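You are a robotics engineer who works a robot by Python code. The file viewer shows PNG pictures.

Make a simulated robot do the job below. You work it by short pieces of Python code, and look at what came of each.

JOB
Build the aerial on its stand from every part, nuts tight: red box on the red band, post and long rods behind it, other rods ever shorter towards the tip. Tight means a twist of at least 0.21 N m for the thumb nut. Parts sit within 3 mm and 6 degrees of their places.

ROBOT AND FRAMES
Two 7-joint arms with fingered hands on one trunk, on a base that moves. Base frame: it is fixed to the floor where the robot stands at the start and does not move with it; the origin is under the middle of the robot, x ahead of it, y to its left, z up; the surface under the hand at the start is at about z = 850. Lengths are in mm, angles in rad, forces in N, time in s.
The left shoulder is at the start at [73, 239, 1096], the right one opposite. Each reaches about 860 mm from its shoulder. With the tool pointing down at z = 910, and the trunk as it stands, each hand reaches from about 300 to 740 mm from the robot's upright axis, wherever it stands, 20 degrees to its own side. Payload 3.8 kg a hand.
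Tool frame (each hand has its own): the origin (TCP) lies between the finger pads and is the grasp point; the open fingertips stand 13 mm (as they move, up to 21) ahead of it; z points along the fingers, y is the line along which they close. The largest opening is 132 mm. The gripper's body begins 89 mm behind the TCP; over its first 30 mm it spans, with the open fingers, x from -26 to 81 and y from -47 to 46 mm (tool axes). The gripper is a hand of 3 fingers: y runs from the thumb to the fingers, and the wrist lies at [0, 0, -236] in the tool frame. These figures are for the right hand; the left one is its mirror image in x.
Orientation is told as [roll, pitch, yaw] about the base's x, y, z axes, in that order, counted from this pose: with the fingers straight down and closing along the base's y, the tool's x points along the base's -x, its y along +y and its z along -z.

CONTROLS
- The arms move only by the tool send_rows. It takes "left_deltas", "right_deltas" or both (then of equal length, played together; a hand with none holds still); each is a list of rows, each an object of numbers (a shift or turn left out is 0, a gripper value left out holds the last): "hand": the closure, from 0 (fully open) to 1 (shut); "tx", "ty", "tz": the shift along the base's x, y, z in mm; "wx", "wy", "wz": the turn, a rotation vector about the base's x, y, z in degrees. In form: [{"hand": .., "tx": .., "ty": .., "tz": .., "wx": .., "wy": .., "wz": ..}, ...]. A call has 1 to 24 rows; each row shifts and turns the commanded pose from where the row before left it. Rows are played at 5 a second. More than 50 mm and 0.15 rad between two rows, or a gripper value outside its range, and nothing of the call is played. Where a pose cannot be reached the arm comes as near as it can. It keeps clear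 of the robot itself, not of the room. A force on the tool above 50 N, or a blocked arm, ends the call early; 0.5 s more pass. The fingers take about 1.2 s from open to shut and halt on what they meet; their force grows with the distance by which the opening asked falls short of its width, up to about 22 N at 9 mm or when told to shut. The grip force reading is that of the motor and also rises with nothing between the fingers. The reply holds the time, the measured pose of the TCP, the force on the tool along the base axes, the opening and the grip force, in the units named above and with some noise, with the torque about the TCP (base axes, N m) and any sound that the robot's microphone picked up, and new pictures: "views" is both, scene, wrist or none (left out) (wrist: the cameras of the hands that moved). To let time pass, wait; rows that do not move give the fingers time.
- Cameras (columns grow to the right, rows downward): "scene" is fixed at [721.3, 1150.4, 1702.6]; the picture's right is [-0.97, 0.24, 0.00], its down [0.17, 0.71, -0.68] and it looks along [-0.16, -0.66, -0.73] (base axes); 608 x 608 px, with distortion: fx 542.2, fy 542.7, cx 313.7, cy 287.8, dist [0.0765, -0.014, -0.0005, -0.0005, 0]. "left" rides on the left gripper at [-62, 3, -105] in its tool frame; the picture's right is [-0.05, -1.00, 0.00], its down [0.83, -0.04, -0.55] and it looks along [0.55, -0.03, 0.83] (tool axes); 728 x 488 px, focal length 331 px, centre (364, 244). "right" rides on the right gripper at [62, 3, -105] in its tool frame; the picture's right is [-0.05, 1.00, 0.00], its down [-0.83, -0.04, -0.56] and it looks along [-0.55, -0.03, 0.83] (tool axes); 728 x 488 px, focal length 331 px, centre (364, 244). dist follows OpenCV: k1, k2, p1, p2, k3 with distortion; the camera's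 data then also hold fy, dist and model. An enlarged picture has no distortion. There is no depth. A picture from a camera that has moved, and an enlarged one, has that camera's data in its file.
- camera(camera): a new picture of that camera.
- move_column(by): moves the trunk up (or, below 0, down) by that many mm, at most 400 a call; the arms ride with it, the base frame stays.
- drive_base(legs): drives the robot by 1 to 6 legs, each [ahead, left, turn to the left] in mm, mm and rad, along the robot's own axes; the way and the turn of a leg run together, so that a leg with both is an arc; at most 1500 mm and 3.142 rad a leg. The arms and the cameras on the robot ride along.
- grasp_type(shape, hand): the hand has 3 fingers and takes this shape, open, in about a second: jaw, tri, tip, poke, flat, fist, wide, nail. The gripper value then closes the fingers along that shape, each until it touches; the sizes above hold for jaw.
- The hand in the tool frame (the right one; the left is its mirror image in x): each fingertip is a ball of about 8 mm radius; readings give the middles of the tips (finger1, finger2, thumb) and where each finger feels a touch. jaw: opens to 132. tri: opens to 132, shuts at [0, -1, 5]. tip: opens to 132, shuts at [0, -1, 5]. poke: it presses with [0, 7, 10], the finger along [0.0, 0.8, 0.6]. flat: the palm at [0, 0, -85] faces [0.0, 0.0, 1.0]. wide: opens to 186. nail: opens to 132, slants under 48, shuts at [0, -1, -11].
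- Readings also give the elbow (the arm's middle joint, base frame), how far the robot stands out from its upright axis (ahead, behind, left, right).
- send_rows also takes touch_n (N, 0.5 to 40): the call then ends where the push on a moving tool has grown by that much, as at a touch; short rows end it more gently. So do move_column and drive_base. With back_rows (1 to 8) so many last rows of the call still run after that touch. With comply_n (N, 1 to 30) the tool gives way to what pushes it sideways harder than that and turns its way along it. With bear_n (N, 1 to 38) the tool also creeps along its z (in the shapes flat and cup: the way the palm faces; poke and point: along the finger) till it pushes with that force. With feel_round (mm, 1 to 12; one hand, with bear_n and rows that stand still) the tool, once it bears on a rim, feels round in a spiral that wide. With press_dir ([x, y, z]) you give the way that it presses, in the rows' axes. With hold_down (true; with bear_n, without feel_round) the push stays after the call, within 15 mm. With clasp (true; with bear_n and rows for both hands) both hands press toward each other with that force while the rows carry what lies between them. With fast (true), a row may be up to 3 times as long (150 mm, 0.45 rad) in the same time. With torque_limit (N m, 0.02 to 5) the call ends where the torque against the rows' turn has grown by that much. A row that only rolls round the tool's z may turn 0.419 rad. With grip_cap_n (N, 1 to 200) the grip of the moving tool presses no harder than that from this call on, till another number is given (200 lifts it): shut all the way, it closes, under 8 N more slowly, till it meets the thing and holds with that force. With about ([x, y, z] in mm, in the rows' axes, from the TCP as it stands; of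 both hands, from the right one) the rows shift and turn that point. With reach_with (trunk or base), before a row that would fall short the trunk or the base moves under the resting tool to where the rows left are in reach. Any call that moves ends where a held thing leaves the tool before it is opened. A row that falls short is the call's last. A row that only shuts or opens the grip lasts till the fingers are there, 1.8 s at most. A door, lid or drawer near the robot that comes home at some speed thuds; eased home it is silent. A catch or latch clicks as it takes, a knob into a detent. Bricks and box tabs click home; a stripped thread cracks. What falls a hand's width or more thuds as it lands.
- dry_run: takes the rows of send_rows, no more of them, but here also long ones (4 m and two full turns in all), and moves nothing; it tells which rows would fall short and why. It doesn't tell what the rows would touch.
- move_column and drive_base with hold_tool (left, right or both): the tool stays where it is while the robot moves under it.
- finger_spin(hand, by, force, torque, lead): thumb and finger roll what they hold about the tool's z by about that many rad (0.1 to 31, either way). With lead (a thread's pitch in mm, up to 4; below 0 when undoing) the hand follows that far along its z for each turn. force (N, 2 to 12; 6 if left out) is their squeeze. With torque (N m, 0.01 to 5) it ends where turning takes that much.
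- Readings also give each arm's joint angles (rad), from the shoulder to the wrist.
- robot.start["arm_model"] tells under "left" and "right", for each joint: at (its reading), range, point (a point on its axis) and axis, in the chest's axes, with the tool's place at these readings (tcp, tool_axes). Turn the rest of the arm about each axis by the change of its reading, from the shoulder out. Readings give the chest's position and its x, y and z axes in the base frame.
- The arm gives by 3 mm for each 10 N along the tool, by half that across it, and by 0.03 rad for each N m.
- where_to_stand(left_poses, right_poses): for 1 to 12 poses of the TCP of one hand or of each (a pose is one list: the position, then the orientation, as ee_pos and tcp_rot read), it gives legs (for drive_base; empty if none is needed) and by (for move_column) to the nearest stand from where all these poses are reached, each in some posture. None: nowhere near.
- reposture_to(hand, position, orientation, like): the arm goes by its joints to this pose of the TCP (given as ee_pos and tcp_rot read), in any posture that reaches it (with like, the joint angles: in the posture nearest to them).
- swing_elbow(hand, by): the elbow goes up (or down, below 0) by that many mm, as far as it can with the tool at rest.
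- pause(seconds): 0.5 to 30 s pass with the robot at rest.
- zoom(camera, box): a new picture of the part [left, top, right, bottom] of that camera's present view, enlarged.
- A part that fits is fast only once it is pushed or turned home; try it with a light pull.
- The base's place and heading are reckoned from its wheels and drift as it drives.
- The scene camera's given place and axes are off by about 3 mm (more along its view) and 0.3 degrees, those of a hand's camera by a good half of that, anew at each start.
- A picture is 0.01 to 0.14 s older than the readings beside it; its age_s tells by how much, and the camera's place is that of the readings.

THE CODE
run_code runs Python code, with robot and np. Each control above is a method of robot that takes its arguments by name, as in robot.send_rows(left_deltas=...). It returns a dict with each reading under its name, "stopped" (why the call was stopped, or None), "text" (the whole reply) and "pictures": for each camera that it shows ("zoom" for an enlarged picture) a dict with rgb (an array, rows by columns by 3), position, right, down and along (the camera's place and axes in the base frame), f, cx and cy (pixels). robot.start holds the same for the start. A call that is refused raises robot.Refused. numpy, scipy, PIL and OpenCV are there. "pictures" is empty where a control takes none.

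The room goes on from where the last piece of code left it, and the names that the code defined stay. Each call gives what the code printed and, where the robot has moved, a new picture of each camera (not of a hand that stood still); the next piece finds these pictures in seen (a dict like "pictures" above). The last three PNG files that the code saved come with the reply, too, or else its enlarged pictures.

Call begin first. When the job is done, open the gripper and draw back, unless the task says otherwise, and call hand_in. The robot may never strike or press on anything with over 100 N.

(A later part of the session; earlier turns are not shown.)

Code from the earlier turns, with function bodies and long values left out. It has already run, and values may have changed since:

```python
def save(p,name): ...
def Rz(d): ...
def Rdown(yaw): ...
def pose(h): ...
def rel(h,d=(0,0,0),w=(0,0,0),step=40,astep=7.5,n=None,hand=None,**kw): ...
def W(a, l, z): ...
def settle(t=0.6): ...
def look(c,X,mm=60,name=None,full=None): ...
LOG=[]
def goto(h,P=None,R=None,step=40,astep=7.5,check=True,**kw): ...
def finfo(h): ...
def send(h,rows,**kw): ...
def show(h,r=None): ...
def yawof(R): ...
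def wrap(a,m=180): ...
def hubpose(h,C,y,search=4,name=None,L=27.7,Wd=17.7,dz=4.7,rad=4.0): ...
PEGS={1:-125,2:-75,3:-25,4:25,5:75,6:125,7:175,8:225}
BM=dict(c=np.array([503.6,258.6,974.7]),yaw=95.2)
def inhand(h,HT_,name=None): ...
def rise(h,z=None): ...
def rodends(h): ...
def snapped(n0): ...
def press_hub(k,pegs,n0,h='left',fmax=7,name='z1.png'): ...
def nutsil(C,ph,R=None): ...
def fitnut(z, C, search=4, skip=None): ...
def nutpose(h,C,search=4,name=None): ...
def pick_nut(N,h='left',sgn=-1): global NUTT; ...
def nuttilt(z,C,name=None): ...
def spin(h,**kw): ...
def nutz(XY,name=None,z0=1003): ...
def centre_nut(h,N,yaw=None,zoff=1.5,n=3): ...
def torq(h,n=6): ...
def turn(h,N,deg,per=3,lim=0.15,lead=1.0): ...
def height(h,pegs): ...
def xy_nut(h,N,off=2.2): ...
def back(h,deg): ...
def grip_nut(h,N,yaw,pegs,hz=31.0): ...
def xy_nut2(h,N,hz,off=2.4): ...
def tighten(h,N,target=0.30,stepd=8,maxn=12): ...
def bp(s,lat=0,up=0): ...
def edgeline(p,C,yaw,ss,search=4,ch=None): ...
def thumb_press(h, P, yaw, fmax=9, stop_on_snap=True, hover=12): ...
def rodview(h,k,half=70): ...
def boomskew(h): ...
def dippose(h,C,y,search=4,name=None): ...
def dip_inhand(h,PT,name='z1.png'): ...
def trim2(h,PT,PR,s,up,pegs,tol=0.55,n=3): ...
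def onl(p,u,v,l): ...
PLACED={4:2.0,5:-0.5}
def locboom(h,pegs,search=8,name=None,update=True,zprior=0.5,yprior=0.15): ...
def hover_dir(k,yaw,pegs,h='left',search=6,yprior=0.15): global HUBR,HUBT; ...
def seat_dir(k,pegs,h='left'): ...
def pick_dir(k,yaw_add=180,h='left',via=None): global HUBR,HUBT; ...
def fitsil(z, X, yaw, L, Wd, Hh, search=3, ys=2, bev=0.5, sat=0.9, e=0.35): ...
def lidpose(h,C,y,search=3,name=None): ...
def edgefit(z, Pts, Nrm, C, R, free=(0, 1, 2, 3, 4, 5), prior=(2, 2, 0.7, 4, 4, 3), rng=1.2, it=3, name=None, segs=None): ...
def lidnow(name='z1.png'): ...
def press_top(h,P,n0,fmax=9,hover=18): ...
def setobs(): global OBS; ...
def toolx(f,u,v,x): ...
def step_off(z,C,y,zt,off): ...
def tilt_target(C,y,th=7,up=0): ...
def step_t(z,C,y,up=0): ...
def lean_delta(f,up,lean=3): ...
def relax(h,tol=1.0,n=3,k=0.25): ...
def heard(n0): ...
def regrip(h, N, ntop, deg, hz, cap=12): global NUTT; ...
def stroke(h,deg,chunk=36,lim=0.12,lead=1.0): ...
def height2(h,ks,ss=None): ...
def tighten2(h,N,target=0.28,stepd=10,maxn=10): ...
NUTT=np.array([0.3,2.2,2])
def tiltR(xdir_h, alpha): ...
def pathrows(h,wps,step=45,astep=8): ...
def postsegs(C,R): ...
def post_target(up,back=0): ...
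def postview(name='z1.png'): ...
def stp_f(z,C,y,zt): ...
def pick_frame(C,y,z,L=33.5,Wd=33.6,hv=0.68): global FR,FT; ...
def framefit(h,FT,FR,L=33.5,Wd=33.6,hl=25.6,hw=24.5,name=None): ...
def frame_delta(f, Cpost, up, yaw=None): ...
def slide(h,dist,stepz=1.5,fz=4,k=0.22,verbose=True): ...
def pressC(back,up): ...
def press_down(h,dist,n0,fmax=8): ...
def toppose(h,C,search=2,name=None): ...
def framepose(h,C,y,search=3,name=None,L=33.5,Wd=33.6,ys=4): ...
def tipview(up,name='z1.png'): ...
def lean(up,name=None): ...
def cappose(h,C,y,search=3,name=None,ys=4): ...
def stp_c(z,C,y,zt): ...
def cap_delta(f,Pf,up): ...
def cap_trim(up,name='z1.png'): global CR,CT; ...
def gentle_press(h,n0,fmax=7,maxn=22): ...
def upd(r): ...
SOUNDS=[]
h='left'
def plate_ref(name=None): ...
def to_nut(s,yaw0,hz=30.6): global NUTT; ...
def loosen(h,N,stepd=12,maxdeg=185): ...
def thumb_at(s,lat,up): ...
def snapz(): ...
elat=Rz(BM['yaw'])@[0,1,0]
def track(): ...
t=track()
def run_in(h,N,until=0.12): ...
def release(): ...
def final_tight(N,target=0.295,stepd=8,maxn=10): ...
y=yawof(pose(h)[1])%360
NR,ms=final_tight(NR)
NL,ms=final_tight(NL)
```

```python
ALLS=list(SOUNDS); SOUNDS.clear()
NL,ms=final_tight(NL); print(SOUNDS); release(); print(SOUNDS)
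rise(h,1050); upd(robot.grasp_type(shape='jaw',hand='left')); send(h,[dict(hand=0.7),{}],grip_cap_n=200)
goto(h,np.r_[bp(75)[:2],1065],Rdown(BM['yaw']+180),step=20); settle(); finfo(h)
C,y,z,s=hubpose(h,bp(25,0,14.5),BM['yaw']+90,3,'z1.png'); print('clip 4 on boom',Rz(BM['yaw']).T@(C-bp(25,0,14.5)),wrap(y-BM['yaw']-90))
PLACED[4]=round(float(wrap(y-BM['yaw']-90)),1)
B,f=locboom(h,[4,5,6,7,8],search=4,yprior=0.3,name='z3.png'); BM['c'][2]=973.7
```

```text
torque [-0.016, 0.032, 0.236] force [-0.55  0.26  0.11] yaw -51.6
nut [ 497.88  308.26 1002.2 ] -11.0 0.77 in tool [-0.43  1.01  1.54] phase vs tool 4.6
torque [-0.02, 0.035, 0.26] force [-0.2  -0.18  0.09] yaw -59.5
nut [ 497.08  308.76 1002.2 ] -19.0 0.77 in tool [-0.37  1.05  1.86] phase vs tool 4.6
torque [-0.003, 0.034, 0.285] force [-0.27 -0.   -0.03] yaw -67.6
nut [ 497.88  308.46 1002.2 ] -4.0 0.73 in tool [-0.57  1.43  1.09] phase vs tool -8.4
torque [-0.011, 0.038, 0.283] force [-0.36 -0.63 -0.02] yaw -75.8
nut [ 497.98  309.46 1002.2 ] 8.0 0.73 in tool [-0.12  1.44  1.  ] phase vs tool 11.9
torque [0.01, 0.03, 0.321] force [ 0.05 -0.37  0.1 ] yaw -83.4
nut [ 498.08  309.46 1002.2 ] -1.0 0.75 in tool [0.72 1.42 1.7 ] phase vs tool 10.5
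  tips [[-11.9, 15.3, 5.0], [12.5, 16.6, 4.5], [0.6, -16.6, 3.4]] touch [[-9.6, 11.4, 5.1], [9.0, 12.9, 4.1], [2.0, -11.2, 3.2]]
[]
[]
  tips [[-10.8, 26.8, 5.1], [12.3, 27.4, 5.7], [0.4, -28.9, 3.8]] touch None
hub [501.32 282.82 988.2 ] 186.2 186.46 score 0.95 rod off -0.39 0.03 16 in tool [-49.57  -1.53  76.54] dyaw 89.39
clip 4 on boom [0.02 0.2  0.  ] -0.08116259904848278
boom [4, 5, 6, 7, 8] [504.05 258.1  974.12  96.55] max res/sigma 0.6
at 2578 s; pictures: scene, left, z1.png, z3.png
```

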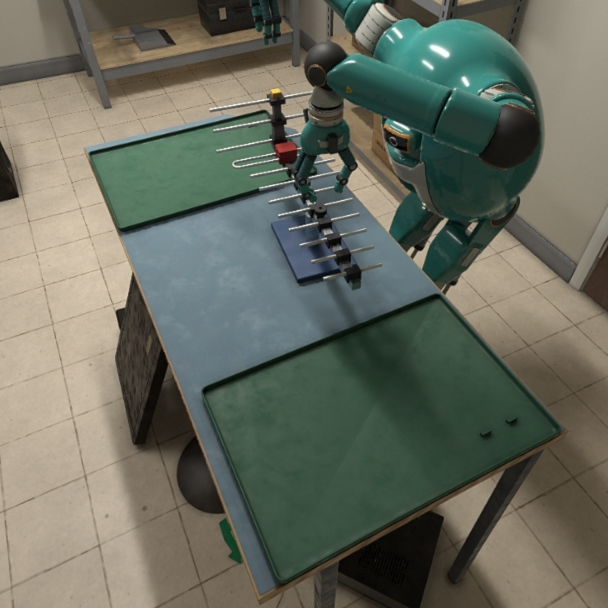

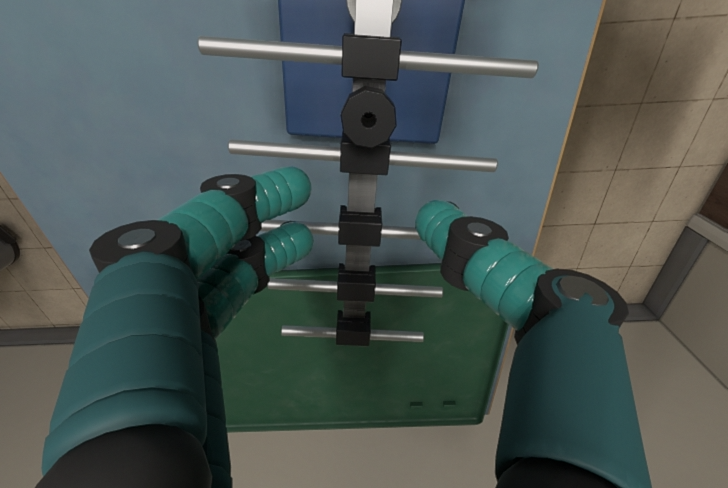

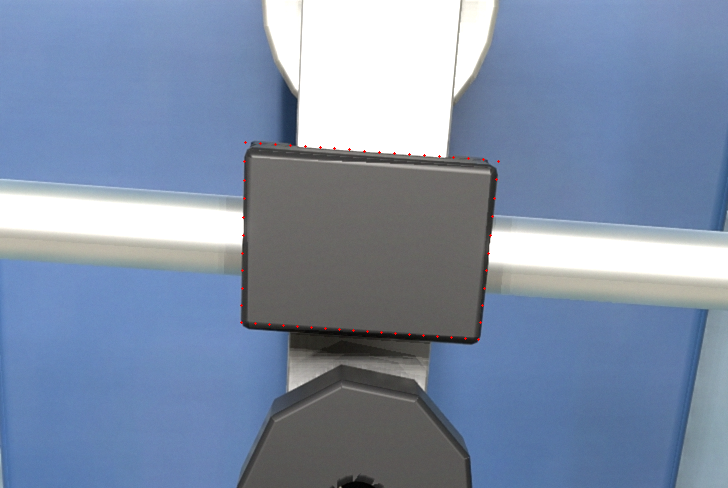

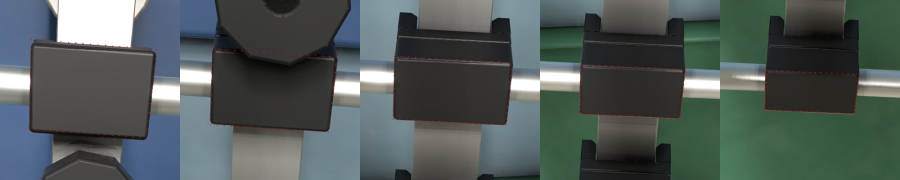

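```python
print(BM,PEGS)
r=robot.pause(seconds=0.5)
print(r['text'])
```

```text
{'c': array([504.05, 258.1 , 973.7 ]), 'yaw': np.float64(96.55067803454384)} {1: -125, 2: -75, 3: -25, 4: 25, 5: 75, 6: 125, 7: 175, 8: 225}
time_s: 2578.7
left_ee_pos: [495.7, 332.0, 1065.2]
left_tcp_rot: [0.004, 0.004, -1.446]
left_contact_force: [0.7, -1.2, -0.1]
left_mean force: [-0.31, -0.33, 0.07]
left_ft_torque: [0.01, 0.02, 0.0]
left_finger_gap: 38.2
left_finger_force: 0.1
left_shape: jaw
left_fingertips: [[-10.8, 26.8, 5.1], [12.3, 27.4, 5.7], [0.4, -28.9, 3.8]]
left_joint angles: [2.344, 1.337, -1.471, 1.784, 2.018, -1.707, 0.86]
left_elbow: [261.1, 510.6, 1247.2]
right_ee_pos: [506.1, -230.5, 1130.5]
right_tcp_rot: [-0.002, -0.001, 0.225]
right_contact_force: [-0.4, 0.2, 0.6]
right_mean force: [-0.41, 0.3, -0.27]
right_ft_torque: [-0.02, -0.04, -0.01]
right_finger_gap: 52.4
right_finger_force: 0.1
right_shape: jaw
right_fingertips: [[12.7, 33.7, 6.3], [-12.7, 33.8, 4.9], [0.3, -35.4, 4.0]]
right_joint angles: [2.494, 1.78, -1.375, 1.998, 2.173, -1.983, -0.689]
right_elbow: [364.9, -458.6, 1231.5]
trunk travel left (down, up): [-398.0, 83.0]
robot x, y, heading: [82.3, 10.7, 0.23]
stands out: [539.0, 280.0, 515.0, 593.0]
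chest position: [118.0, 19.6, 1097.5]
chest axes: [[0.8876, 0.2102, -0.4098], [-0.2304, 0.9731, 0.0], [0.3988, 0.0944, 0.9122]]
at 2579 s; pictures: scene
```

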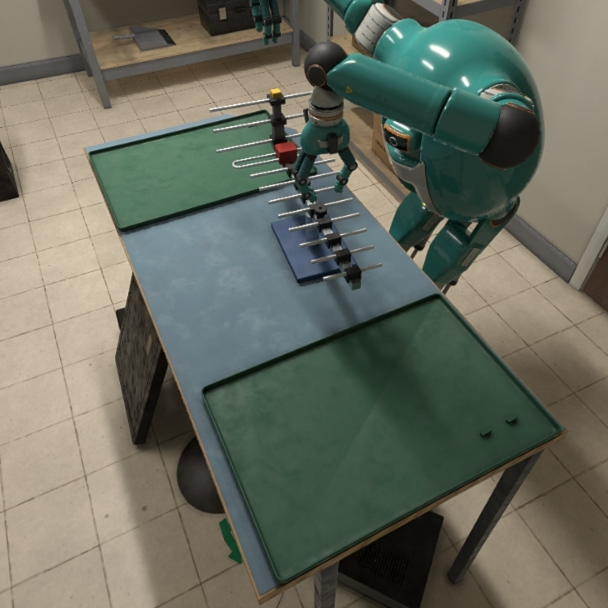

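```python
n0=len(LOG)
ok=thumb_press('left',bp(PEGS[4]-3,0,14.5),BM['yaw']+180,fmax=9)
print(ok,heard(n0))
```

```text
> heard : snap
STOPPED: stopped in row 12 (left hand): the force on the tool changed by as much as was asked; the commanded pose now l
left pos [ 532.9  282.6 1003.3] rpy [ -0.1  -0.5 -83.4] F [ 0.8 -0.4  0.3] T [-0.05, 0.01, 0.03] gap 38.3 gf 0.0
  tips [[-10.8, 26.8, 5.1], [12.3, 27.4, 5.7], [0.4, -28.9, 3.8]] touch [None, None, [4.3, -31.6, 15.4]]
  tips [[-10.8, 26.8, 5.1], [12.3, 27.4, 5.7], [0.4, -28.9, 3.8]] touch [None, None, [4.3, -31.6, 15.4]]
snapped True
True ['heard: snap']
at 2589 s; pictures: scene, left, z2.png
```

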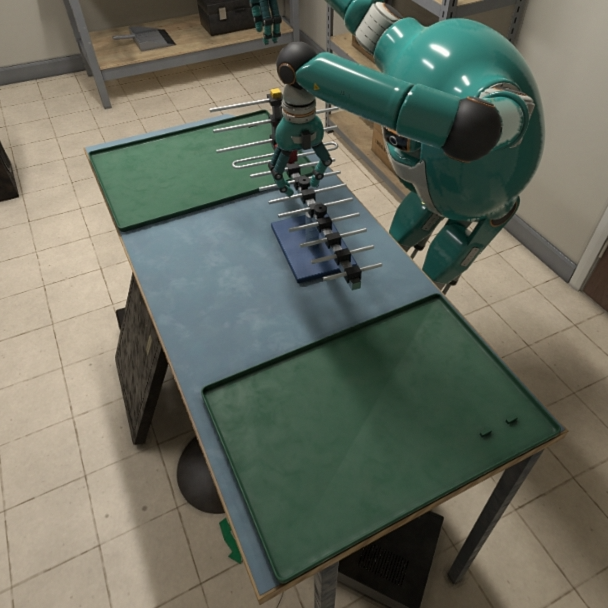

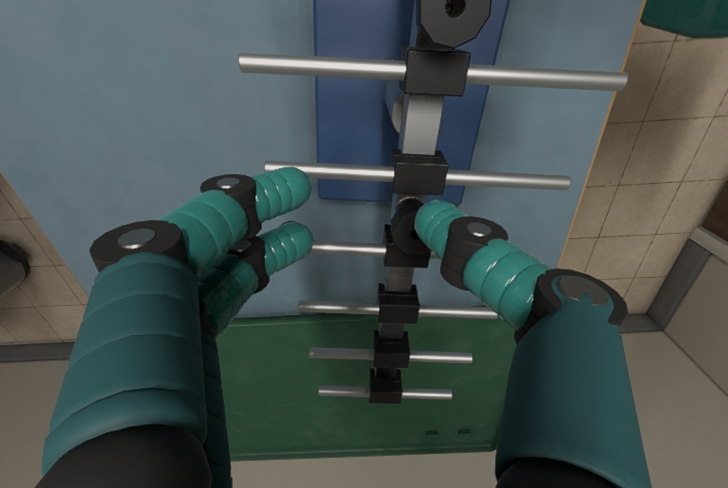

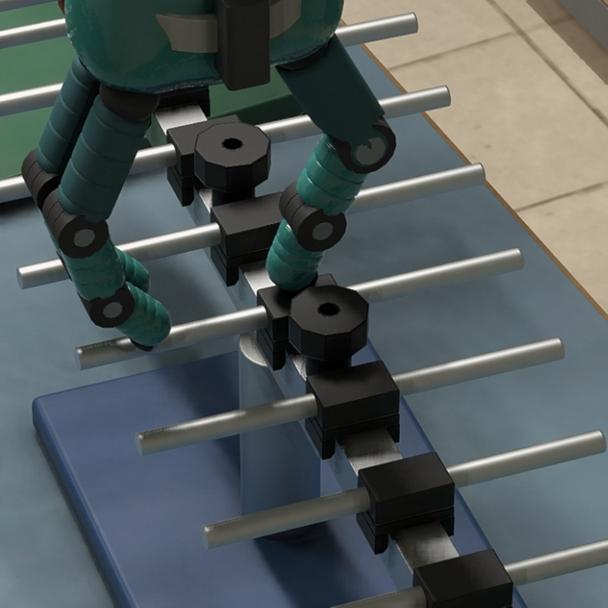

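```python
n0=len(LOG)
ok=thumb_press('left',bp(PEGS[5]+3,0,14.5),BM['yaw']+180,fmax=7)
print(5,ok,heard(n0))
```

```text
STOPPED: stopped in row 13 (left hand): the force on the tool changed by as much as was asked; the commanded pose now l
left pos [ 526.4  338.  1003.9] rpy [  0.1   0.2 -83.5] F [ 0.3 -0.2  0. ] T [-0.02, 0.01, 0.0] gap 38.9 gf 0.1
  tips [[-10.8, 26.8, 5.1], [12.3, 27.4, 5.7], [0.4, -28.9, 3.8]] touch None
left pos [ 526.4  338.1 1003.7] rpy [  0.    0.2 -83.5] F [-0.18 -0.3   2.13] T [-0.03, 0.09, 0.01] gap 38.3 gf 0.1
left pos [ 526.3  338.  1003.5] rpy [  0.1   0.1 -83.6] F [0.09 0.55 4.68] T [0.04, 0.15, 0.0] gap 38.8 gf 0.2
left pos [ 526.4  338.2 1003.4] rpy [  0.1  -0.1 -83.4] F [ 0.27 -0.68  6.63] T [-0.01, 0.21, 0.05] gap 39.5 gf 0.1
left pos [ 526.4  338.  1003.6] rpy [ -0.1   0.1 -83.5] F [ 0.19  0.79 10.33] T [-0.04, 0.27, 0.0] gap 38.6 gf 0.0
  tips [[-10.8, 26.8, 5.1], [12.3, 27.4, 5.7], [0.4, -28.9, 3.8]] touch [None, None, [-0.3, -32.2, 13.9]]
snapped False
5 False []
at 2604 s; pictures: scene, left, z2.png
```

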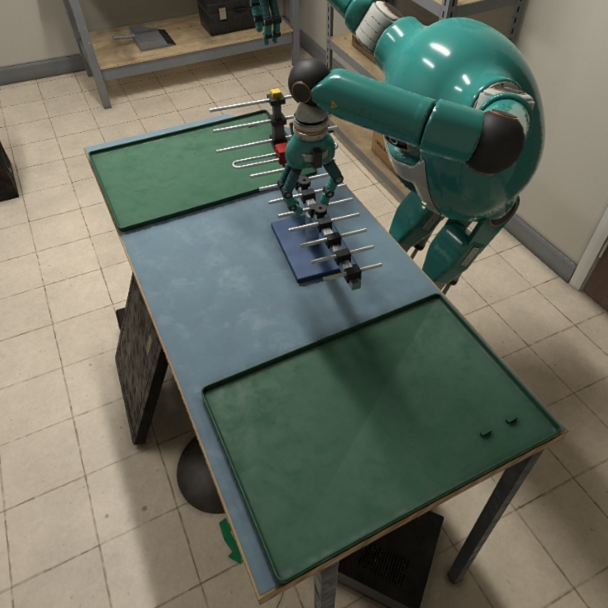

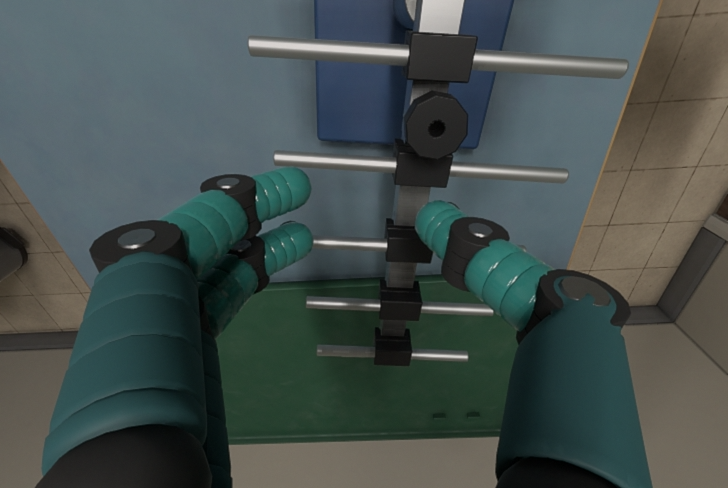

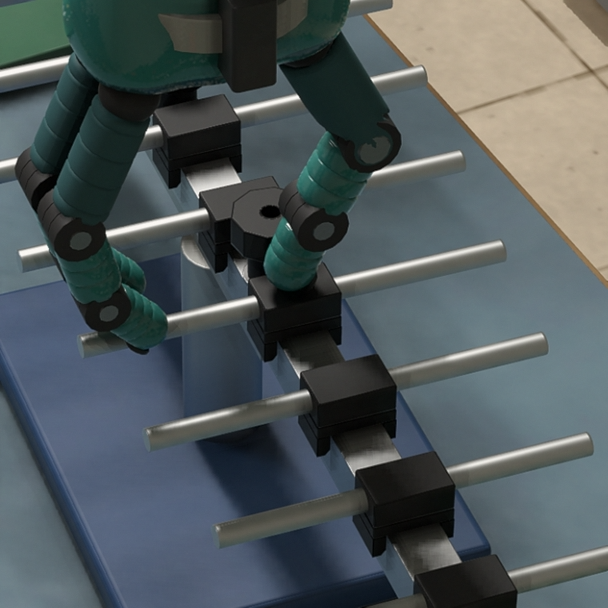

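```python
n0=len(LOG)
ok=thumb_press('left',bp(PEGS[3]+3,0,14.5),BM['yaw']+180,fmax=6)
print(3,ok,heard(n0))
```

```text
STOPPED: stopped in row 12 (left hand): the force on the tool changed by as much as was asked; the commanded pose now l
left pos [ 537.7  240.1 1003.2] rpy [ -0.1   0.3 -83.5] F [ 0.3 -0.2  0.7] T [0.04, 0.02, -0.02] gap 39.2 gf 0.1
  tips [[-10.8, 26.8, 5.1], [12.3, 27.4, 5.7], [0.4, -28.9, 3.8]] touch [None, None, [-2.5, -31.8, 14.3]]
left pos [ 538.   240.1 1003.1] rpy [ -0.1   0.3 -83.5] F [-0.02  0.27  2.29] T [-0.01, 0.12, -0.01] gap 39.0 gf 0.0
left pos [ 537.6  240.1 1003.4] rpy [ -0.3   0.2 -83.4] F [-0.73  0.4   5.77] T [0.01, 0.17, 0.02] gap 37.5 gf 0.1
left pos [ 536.6  239.2 1002.1] rpy [ -0.3   0.1 -83.5] F [-0.49  1.45  8.13] T [-0.05, 0.26, -0.06] gap 39.8 gf 0.1
  tips [[-10.8, 26.8, 5.1], [12.3, 27.4, 5.7], [0.4, -29.2, 4.0]] touch [None, None, [-0.3, -32.1, 14.2]]
snapped False
3 False []
at 2617 s; pictures: scene, left, z2.png
```

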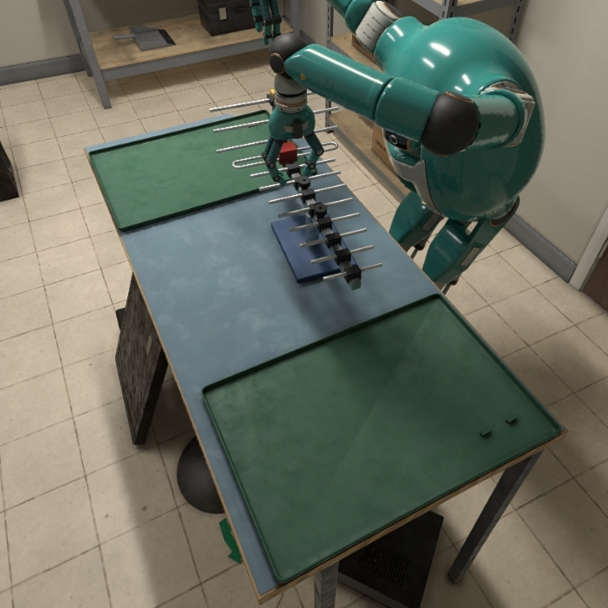

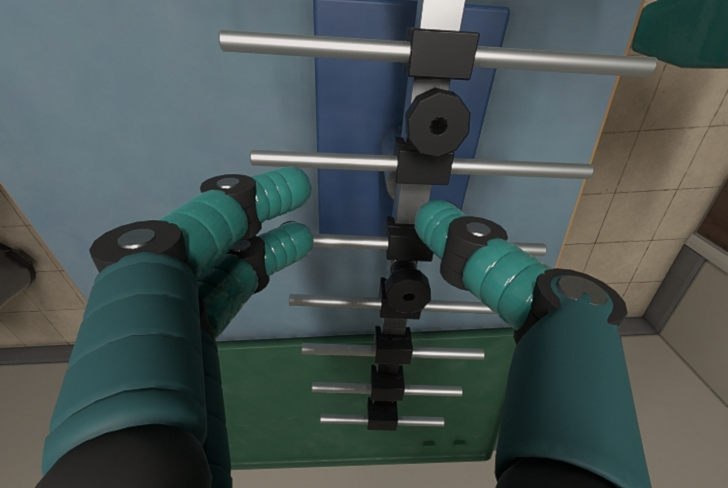

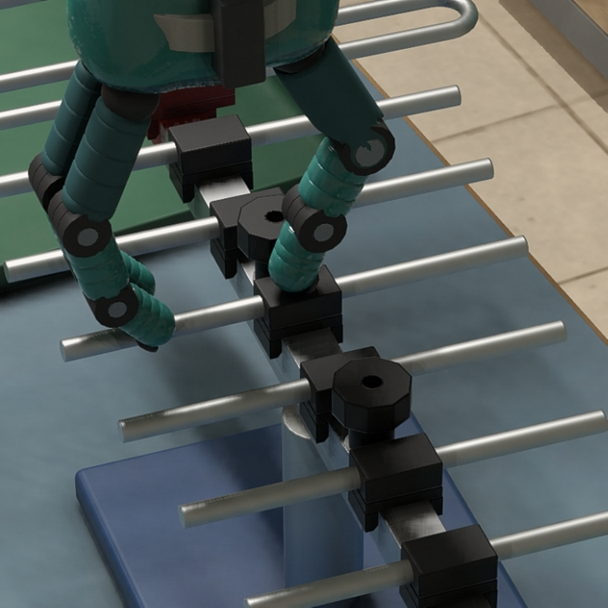

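```python
n0=len(LOG)
ok=thumb_press('left',bp(PEGS[2]-3,0,14.5),BM['yaw']+180,fmax=6)
print(2,ok,heard(n0))
print(SOUNDS[-25:])
```

```text
STOPPED: stopped in row 14 (left hand): the force on the tool changed by as much as was asked; the commanded pose now l
left pos [ 544.   186.3 1004.1] rpy [ -0.2  -0.1 -83.5] F [0.7 0.  0. ] T [0.02, 0.02, -0.01] gap 40.2 gf 0.0
  tips [[-10.8, 26.8, 5.1], [12.3, 27.4, 5.7], [0.2, -28.7, 3.3]] touch None
left pos [ 542.8  184.8 1003.8] rpy [ -0.1  -0.3 -83.5] F [-0.27  0.46  2.34] T [0.0, 0.11, 0.02] gap 38.7 gf 0.1
left pos [ 543.1  184.8 1003.6] rpy [  0.   -0.2 -83.5] F [-1.26  1.06  3.91] T [-0.02, 0.15, -0.01] gap 38.8 gf 0.0
left pos [ 542.9  184.8 1003.4] rpy [ -0.2  -0.4 -83.5] F [-1.32  0.13  6.39] T [0.03, 0.2, -0.01] gap 38.9 gf 0.1
  tips [[-10.8, 26.8, 5.1], [12.3, 27.4, 5.7], [0.2, -28.7, 3.3]] touch [None, None, [3.0, -33.1, 14.8]]
snapped False
2 False []
[(2586.5, 'snap')]
at 2630 s; pictures: scene, left, z2.png
```

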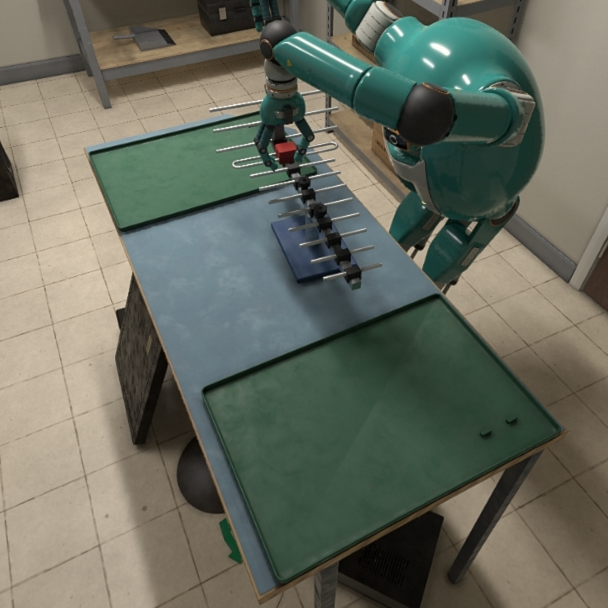

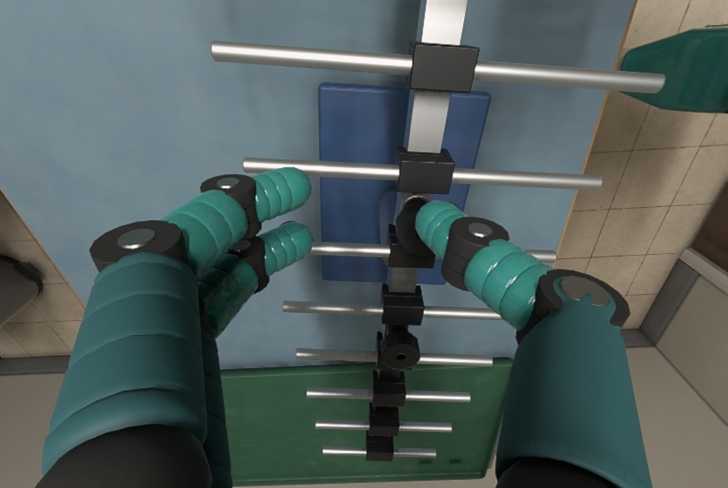

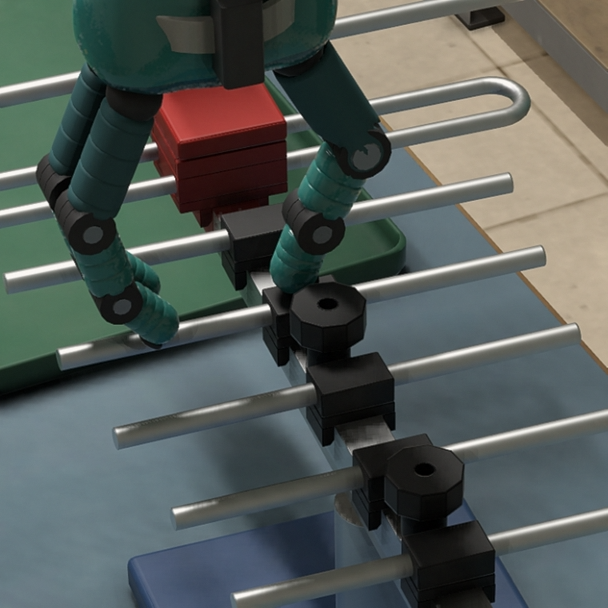

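```python
n0=len(LOG)
rise('left',1100)
goto('left',bp(75,0,0)*[1,1,0]+[0,0,1130],step=25); settle()
goto('left',W(470,340,1130),step=30); settle()
show('left'); print(heard(n0))
import re
out=[]
for t in LOG:
    hs=[l for l in t.split('\n') if 'heard' in l]
    if hs:
        m=re.search(r'time_s: ([\d.]+)',t); out.append((float(m.group(1)) if m else None,hs))
for o in out: print(o)
print(track())
z=look('scene',bp(-200,0,50),330,'z1.png')
z=look('scene',bp(80,0,0),330,'z2.png')
```

```text
left pos [ 379.8  437.5 1129.8] rpy [  0.2  -0.5 -83.5] F [-0.04  0.26 -0.06] T [-0.01, 0.03, 0.0] gap 38.9 gf 0.0
[]
(305.0, ['heard: snap'])
(346.4, ['heard: snap'])
(463.5, ['heard: pop'])
(511.0, ['heard: snap'])
(613.5, ['heard: pop'])
(640.6, ['heard: snap'])
(745.7, ['heard: snap'])
(798.2, ['heard: snap'])
(840.5, ['heard: snap'])
(882.8, ['heard: snap'])
(940.3, ['heard: snap'])
(1058.7, ['heard: snap'])
(1128.5, ['heard: snap'])
(1245.0, ['heard: snap'])
(1701.8, ['heard: snap'])
(1863.3, ['heard: pop'])
(1884.4, ['heard: snap'])
(1955.4, ['heard: pop'])
(1968.0, ['heard: snap'])
(2058.5, ['heard: snap'])
(2528.2, ['heard: pop'])
(2586.5, ['heard: snap'])
{'tip': array([-0.22, -4.53]), 'cap': array([0.13, 4.  ]), 'plate': array([0.09, 0.05])}
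at 2636 s; pictures: scene, left, z1.png, z2.png
```

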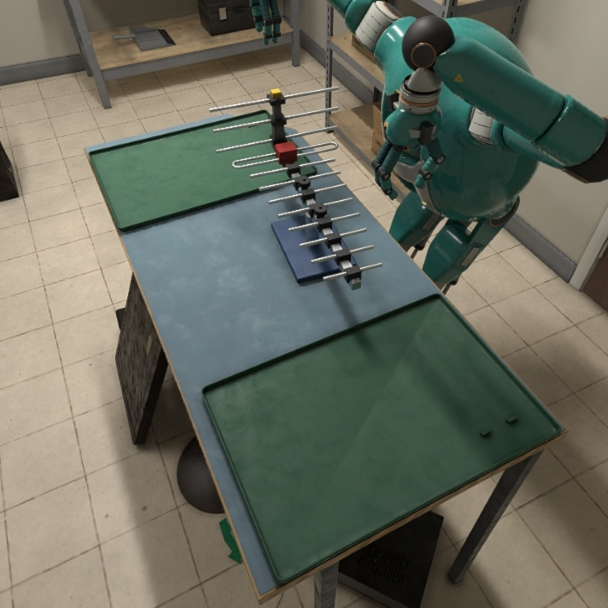

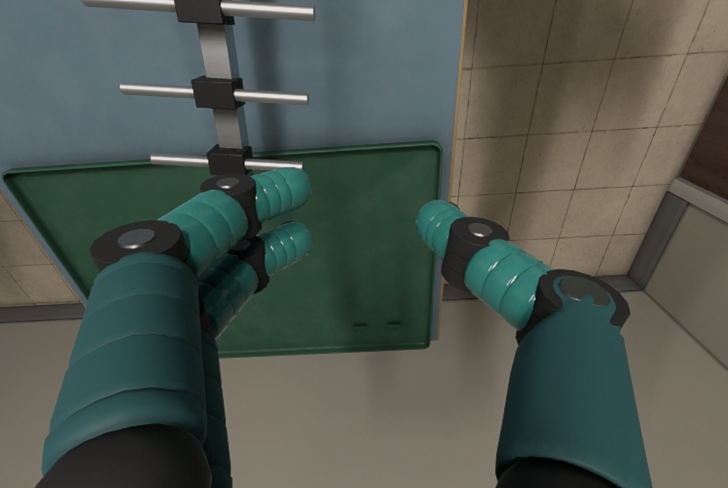

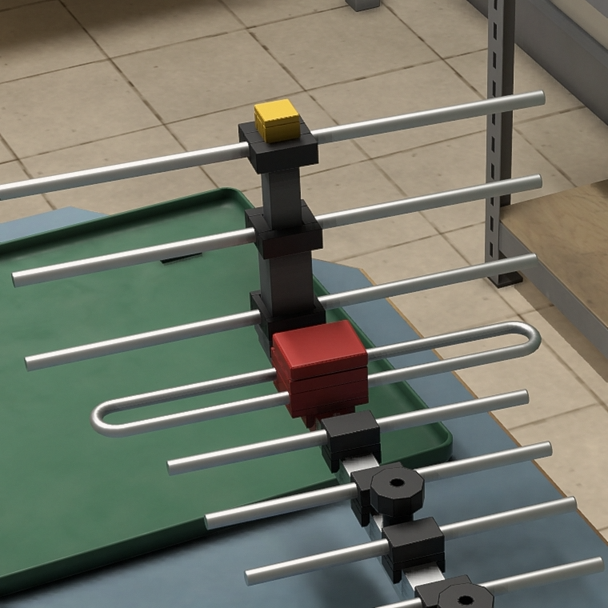

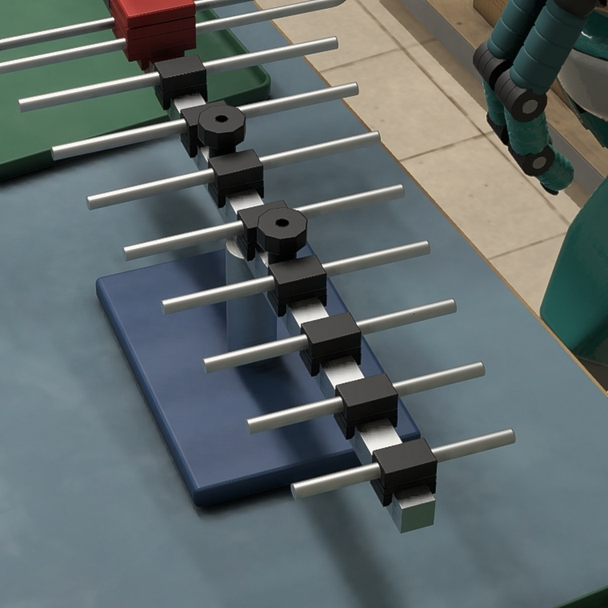

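```python
n0=len(LOG)
r=robot.send_rows(left_deltas=[dict(hand=0.0)]+[{}]*6,right_deltas=[dict(hand=0.0)]+[{}]*6)
r=robot.pause(seconds=3)
print(r['text'])
print(track())
z=look('scene',bp(-20,0,30),560,'z1.png')
z=look('scene',bp(-230,0,70),200,'z2.png')
```

```text
time_s: 2641.4
left_ee_pos: [379.8, 437.5, 1129.8]
left_tcp_rot: [0.004, -0.008, -1.457]
left_contact_force: [-0.1, 0.8, 0.0]
left_mean force: [0.03, 0.07, -0.04]
left_ft_torque: [0.01, 0.03, 0.03]
left_finger_gap: 131.6
left_finger_force: 0.1
left_shape: jaw
left_fingertips: [[-12.3, 74.1, 4.6], [11.6, 74.4, 4.9], [-0.2, -75.6, 4.2]]
left_joint angles: [2.316, 1.742, -1.258, 1.894, 2.101, -1.981, 0.668]
left_elbow: [139.5, 560.7, 1232.3]
right_ee_pos: [506.1, -230.5, 1130.5]
right_tcp_rot: [-0.002, -0.001, 0.225]
right_contact_force: [0.5, -1.1, 0.9]
right_mean force: [0.01, 0.08, -0.03]
right_ft_torque: [0.0, 0.01, 0.03]
right_finger_gap: 131.6
right_finger_force: 0.1
right_shape: jaw
right_fingertips: [[12.4, 73.6, 5.3], [-11.6, 73.1, 5.1], [-0.7, -75.1, 3.6]]
right_joint angles: [2.482, 1.782, -1.386, 2.005, 2.168, -1.969, -0.695]
right_elbow: [364.2, -459.3, 1235.9]
trunk travel left (down, up): [-401.0, 80.0]
robot x, y, heading: [82.3, 10.7, 0.23]
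stands out: [469.0, 280.0, 590.0, 594.0]
chest position: [116.9, 18.9, 1101.5]
chest axes: [[0.891, 0.211, -0.4019], [-0.2304, 0.9731, 0.0], [0.3911, 0.0926, 0.9157]]
{'tip': array([-0.22, -4.53]), 'cap': array([0.14, 4.  ]), 'plate': array([0.08, 0.05])}
at 2641 s; pictures: scene, right, left, z1.png, z2.png
```

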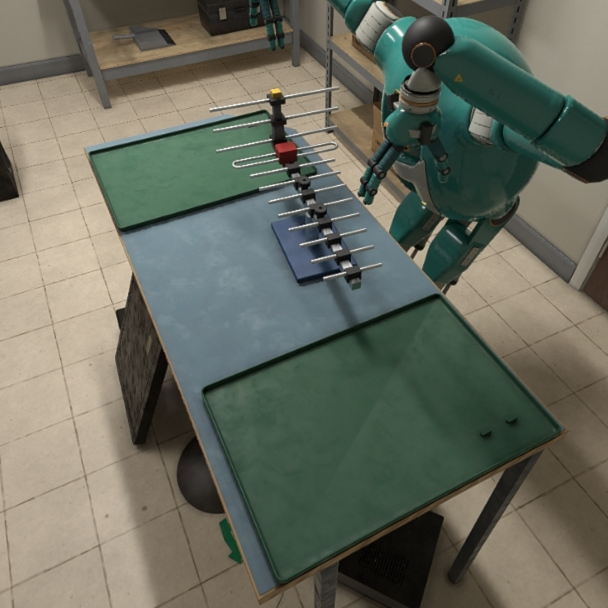

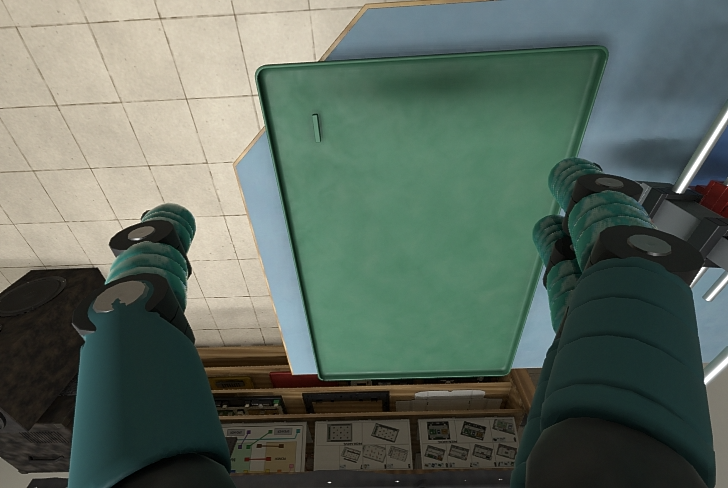

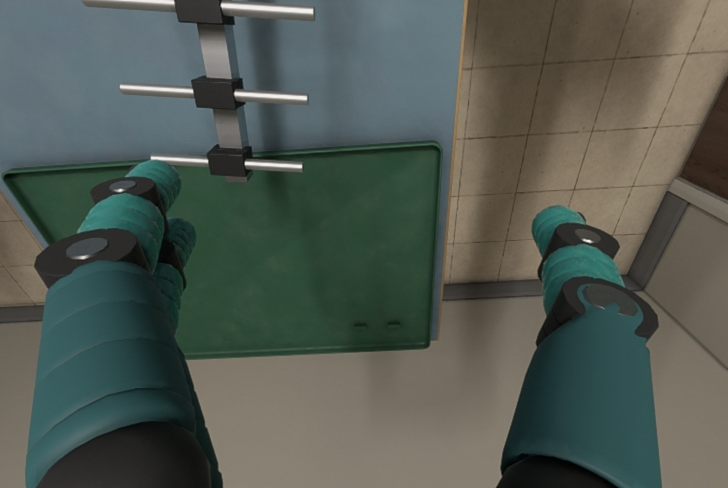

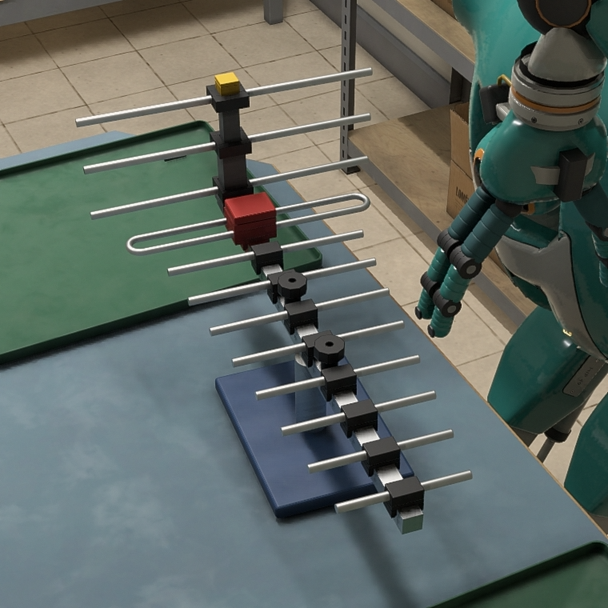

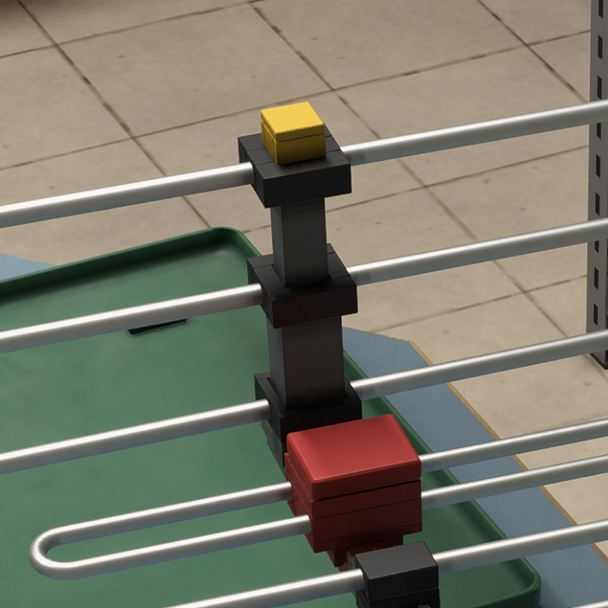

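Request:
hand_in()

```text
Handed in.
```

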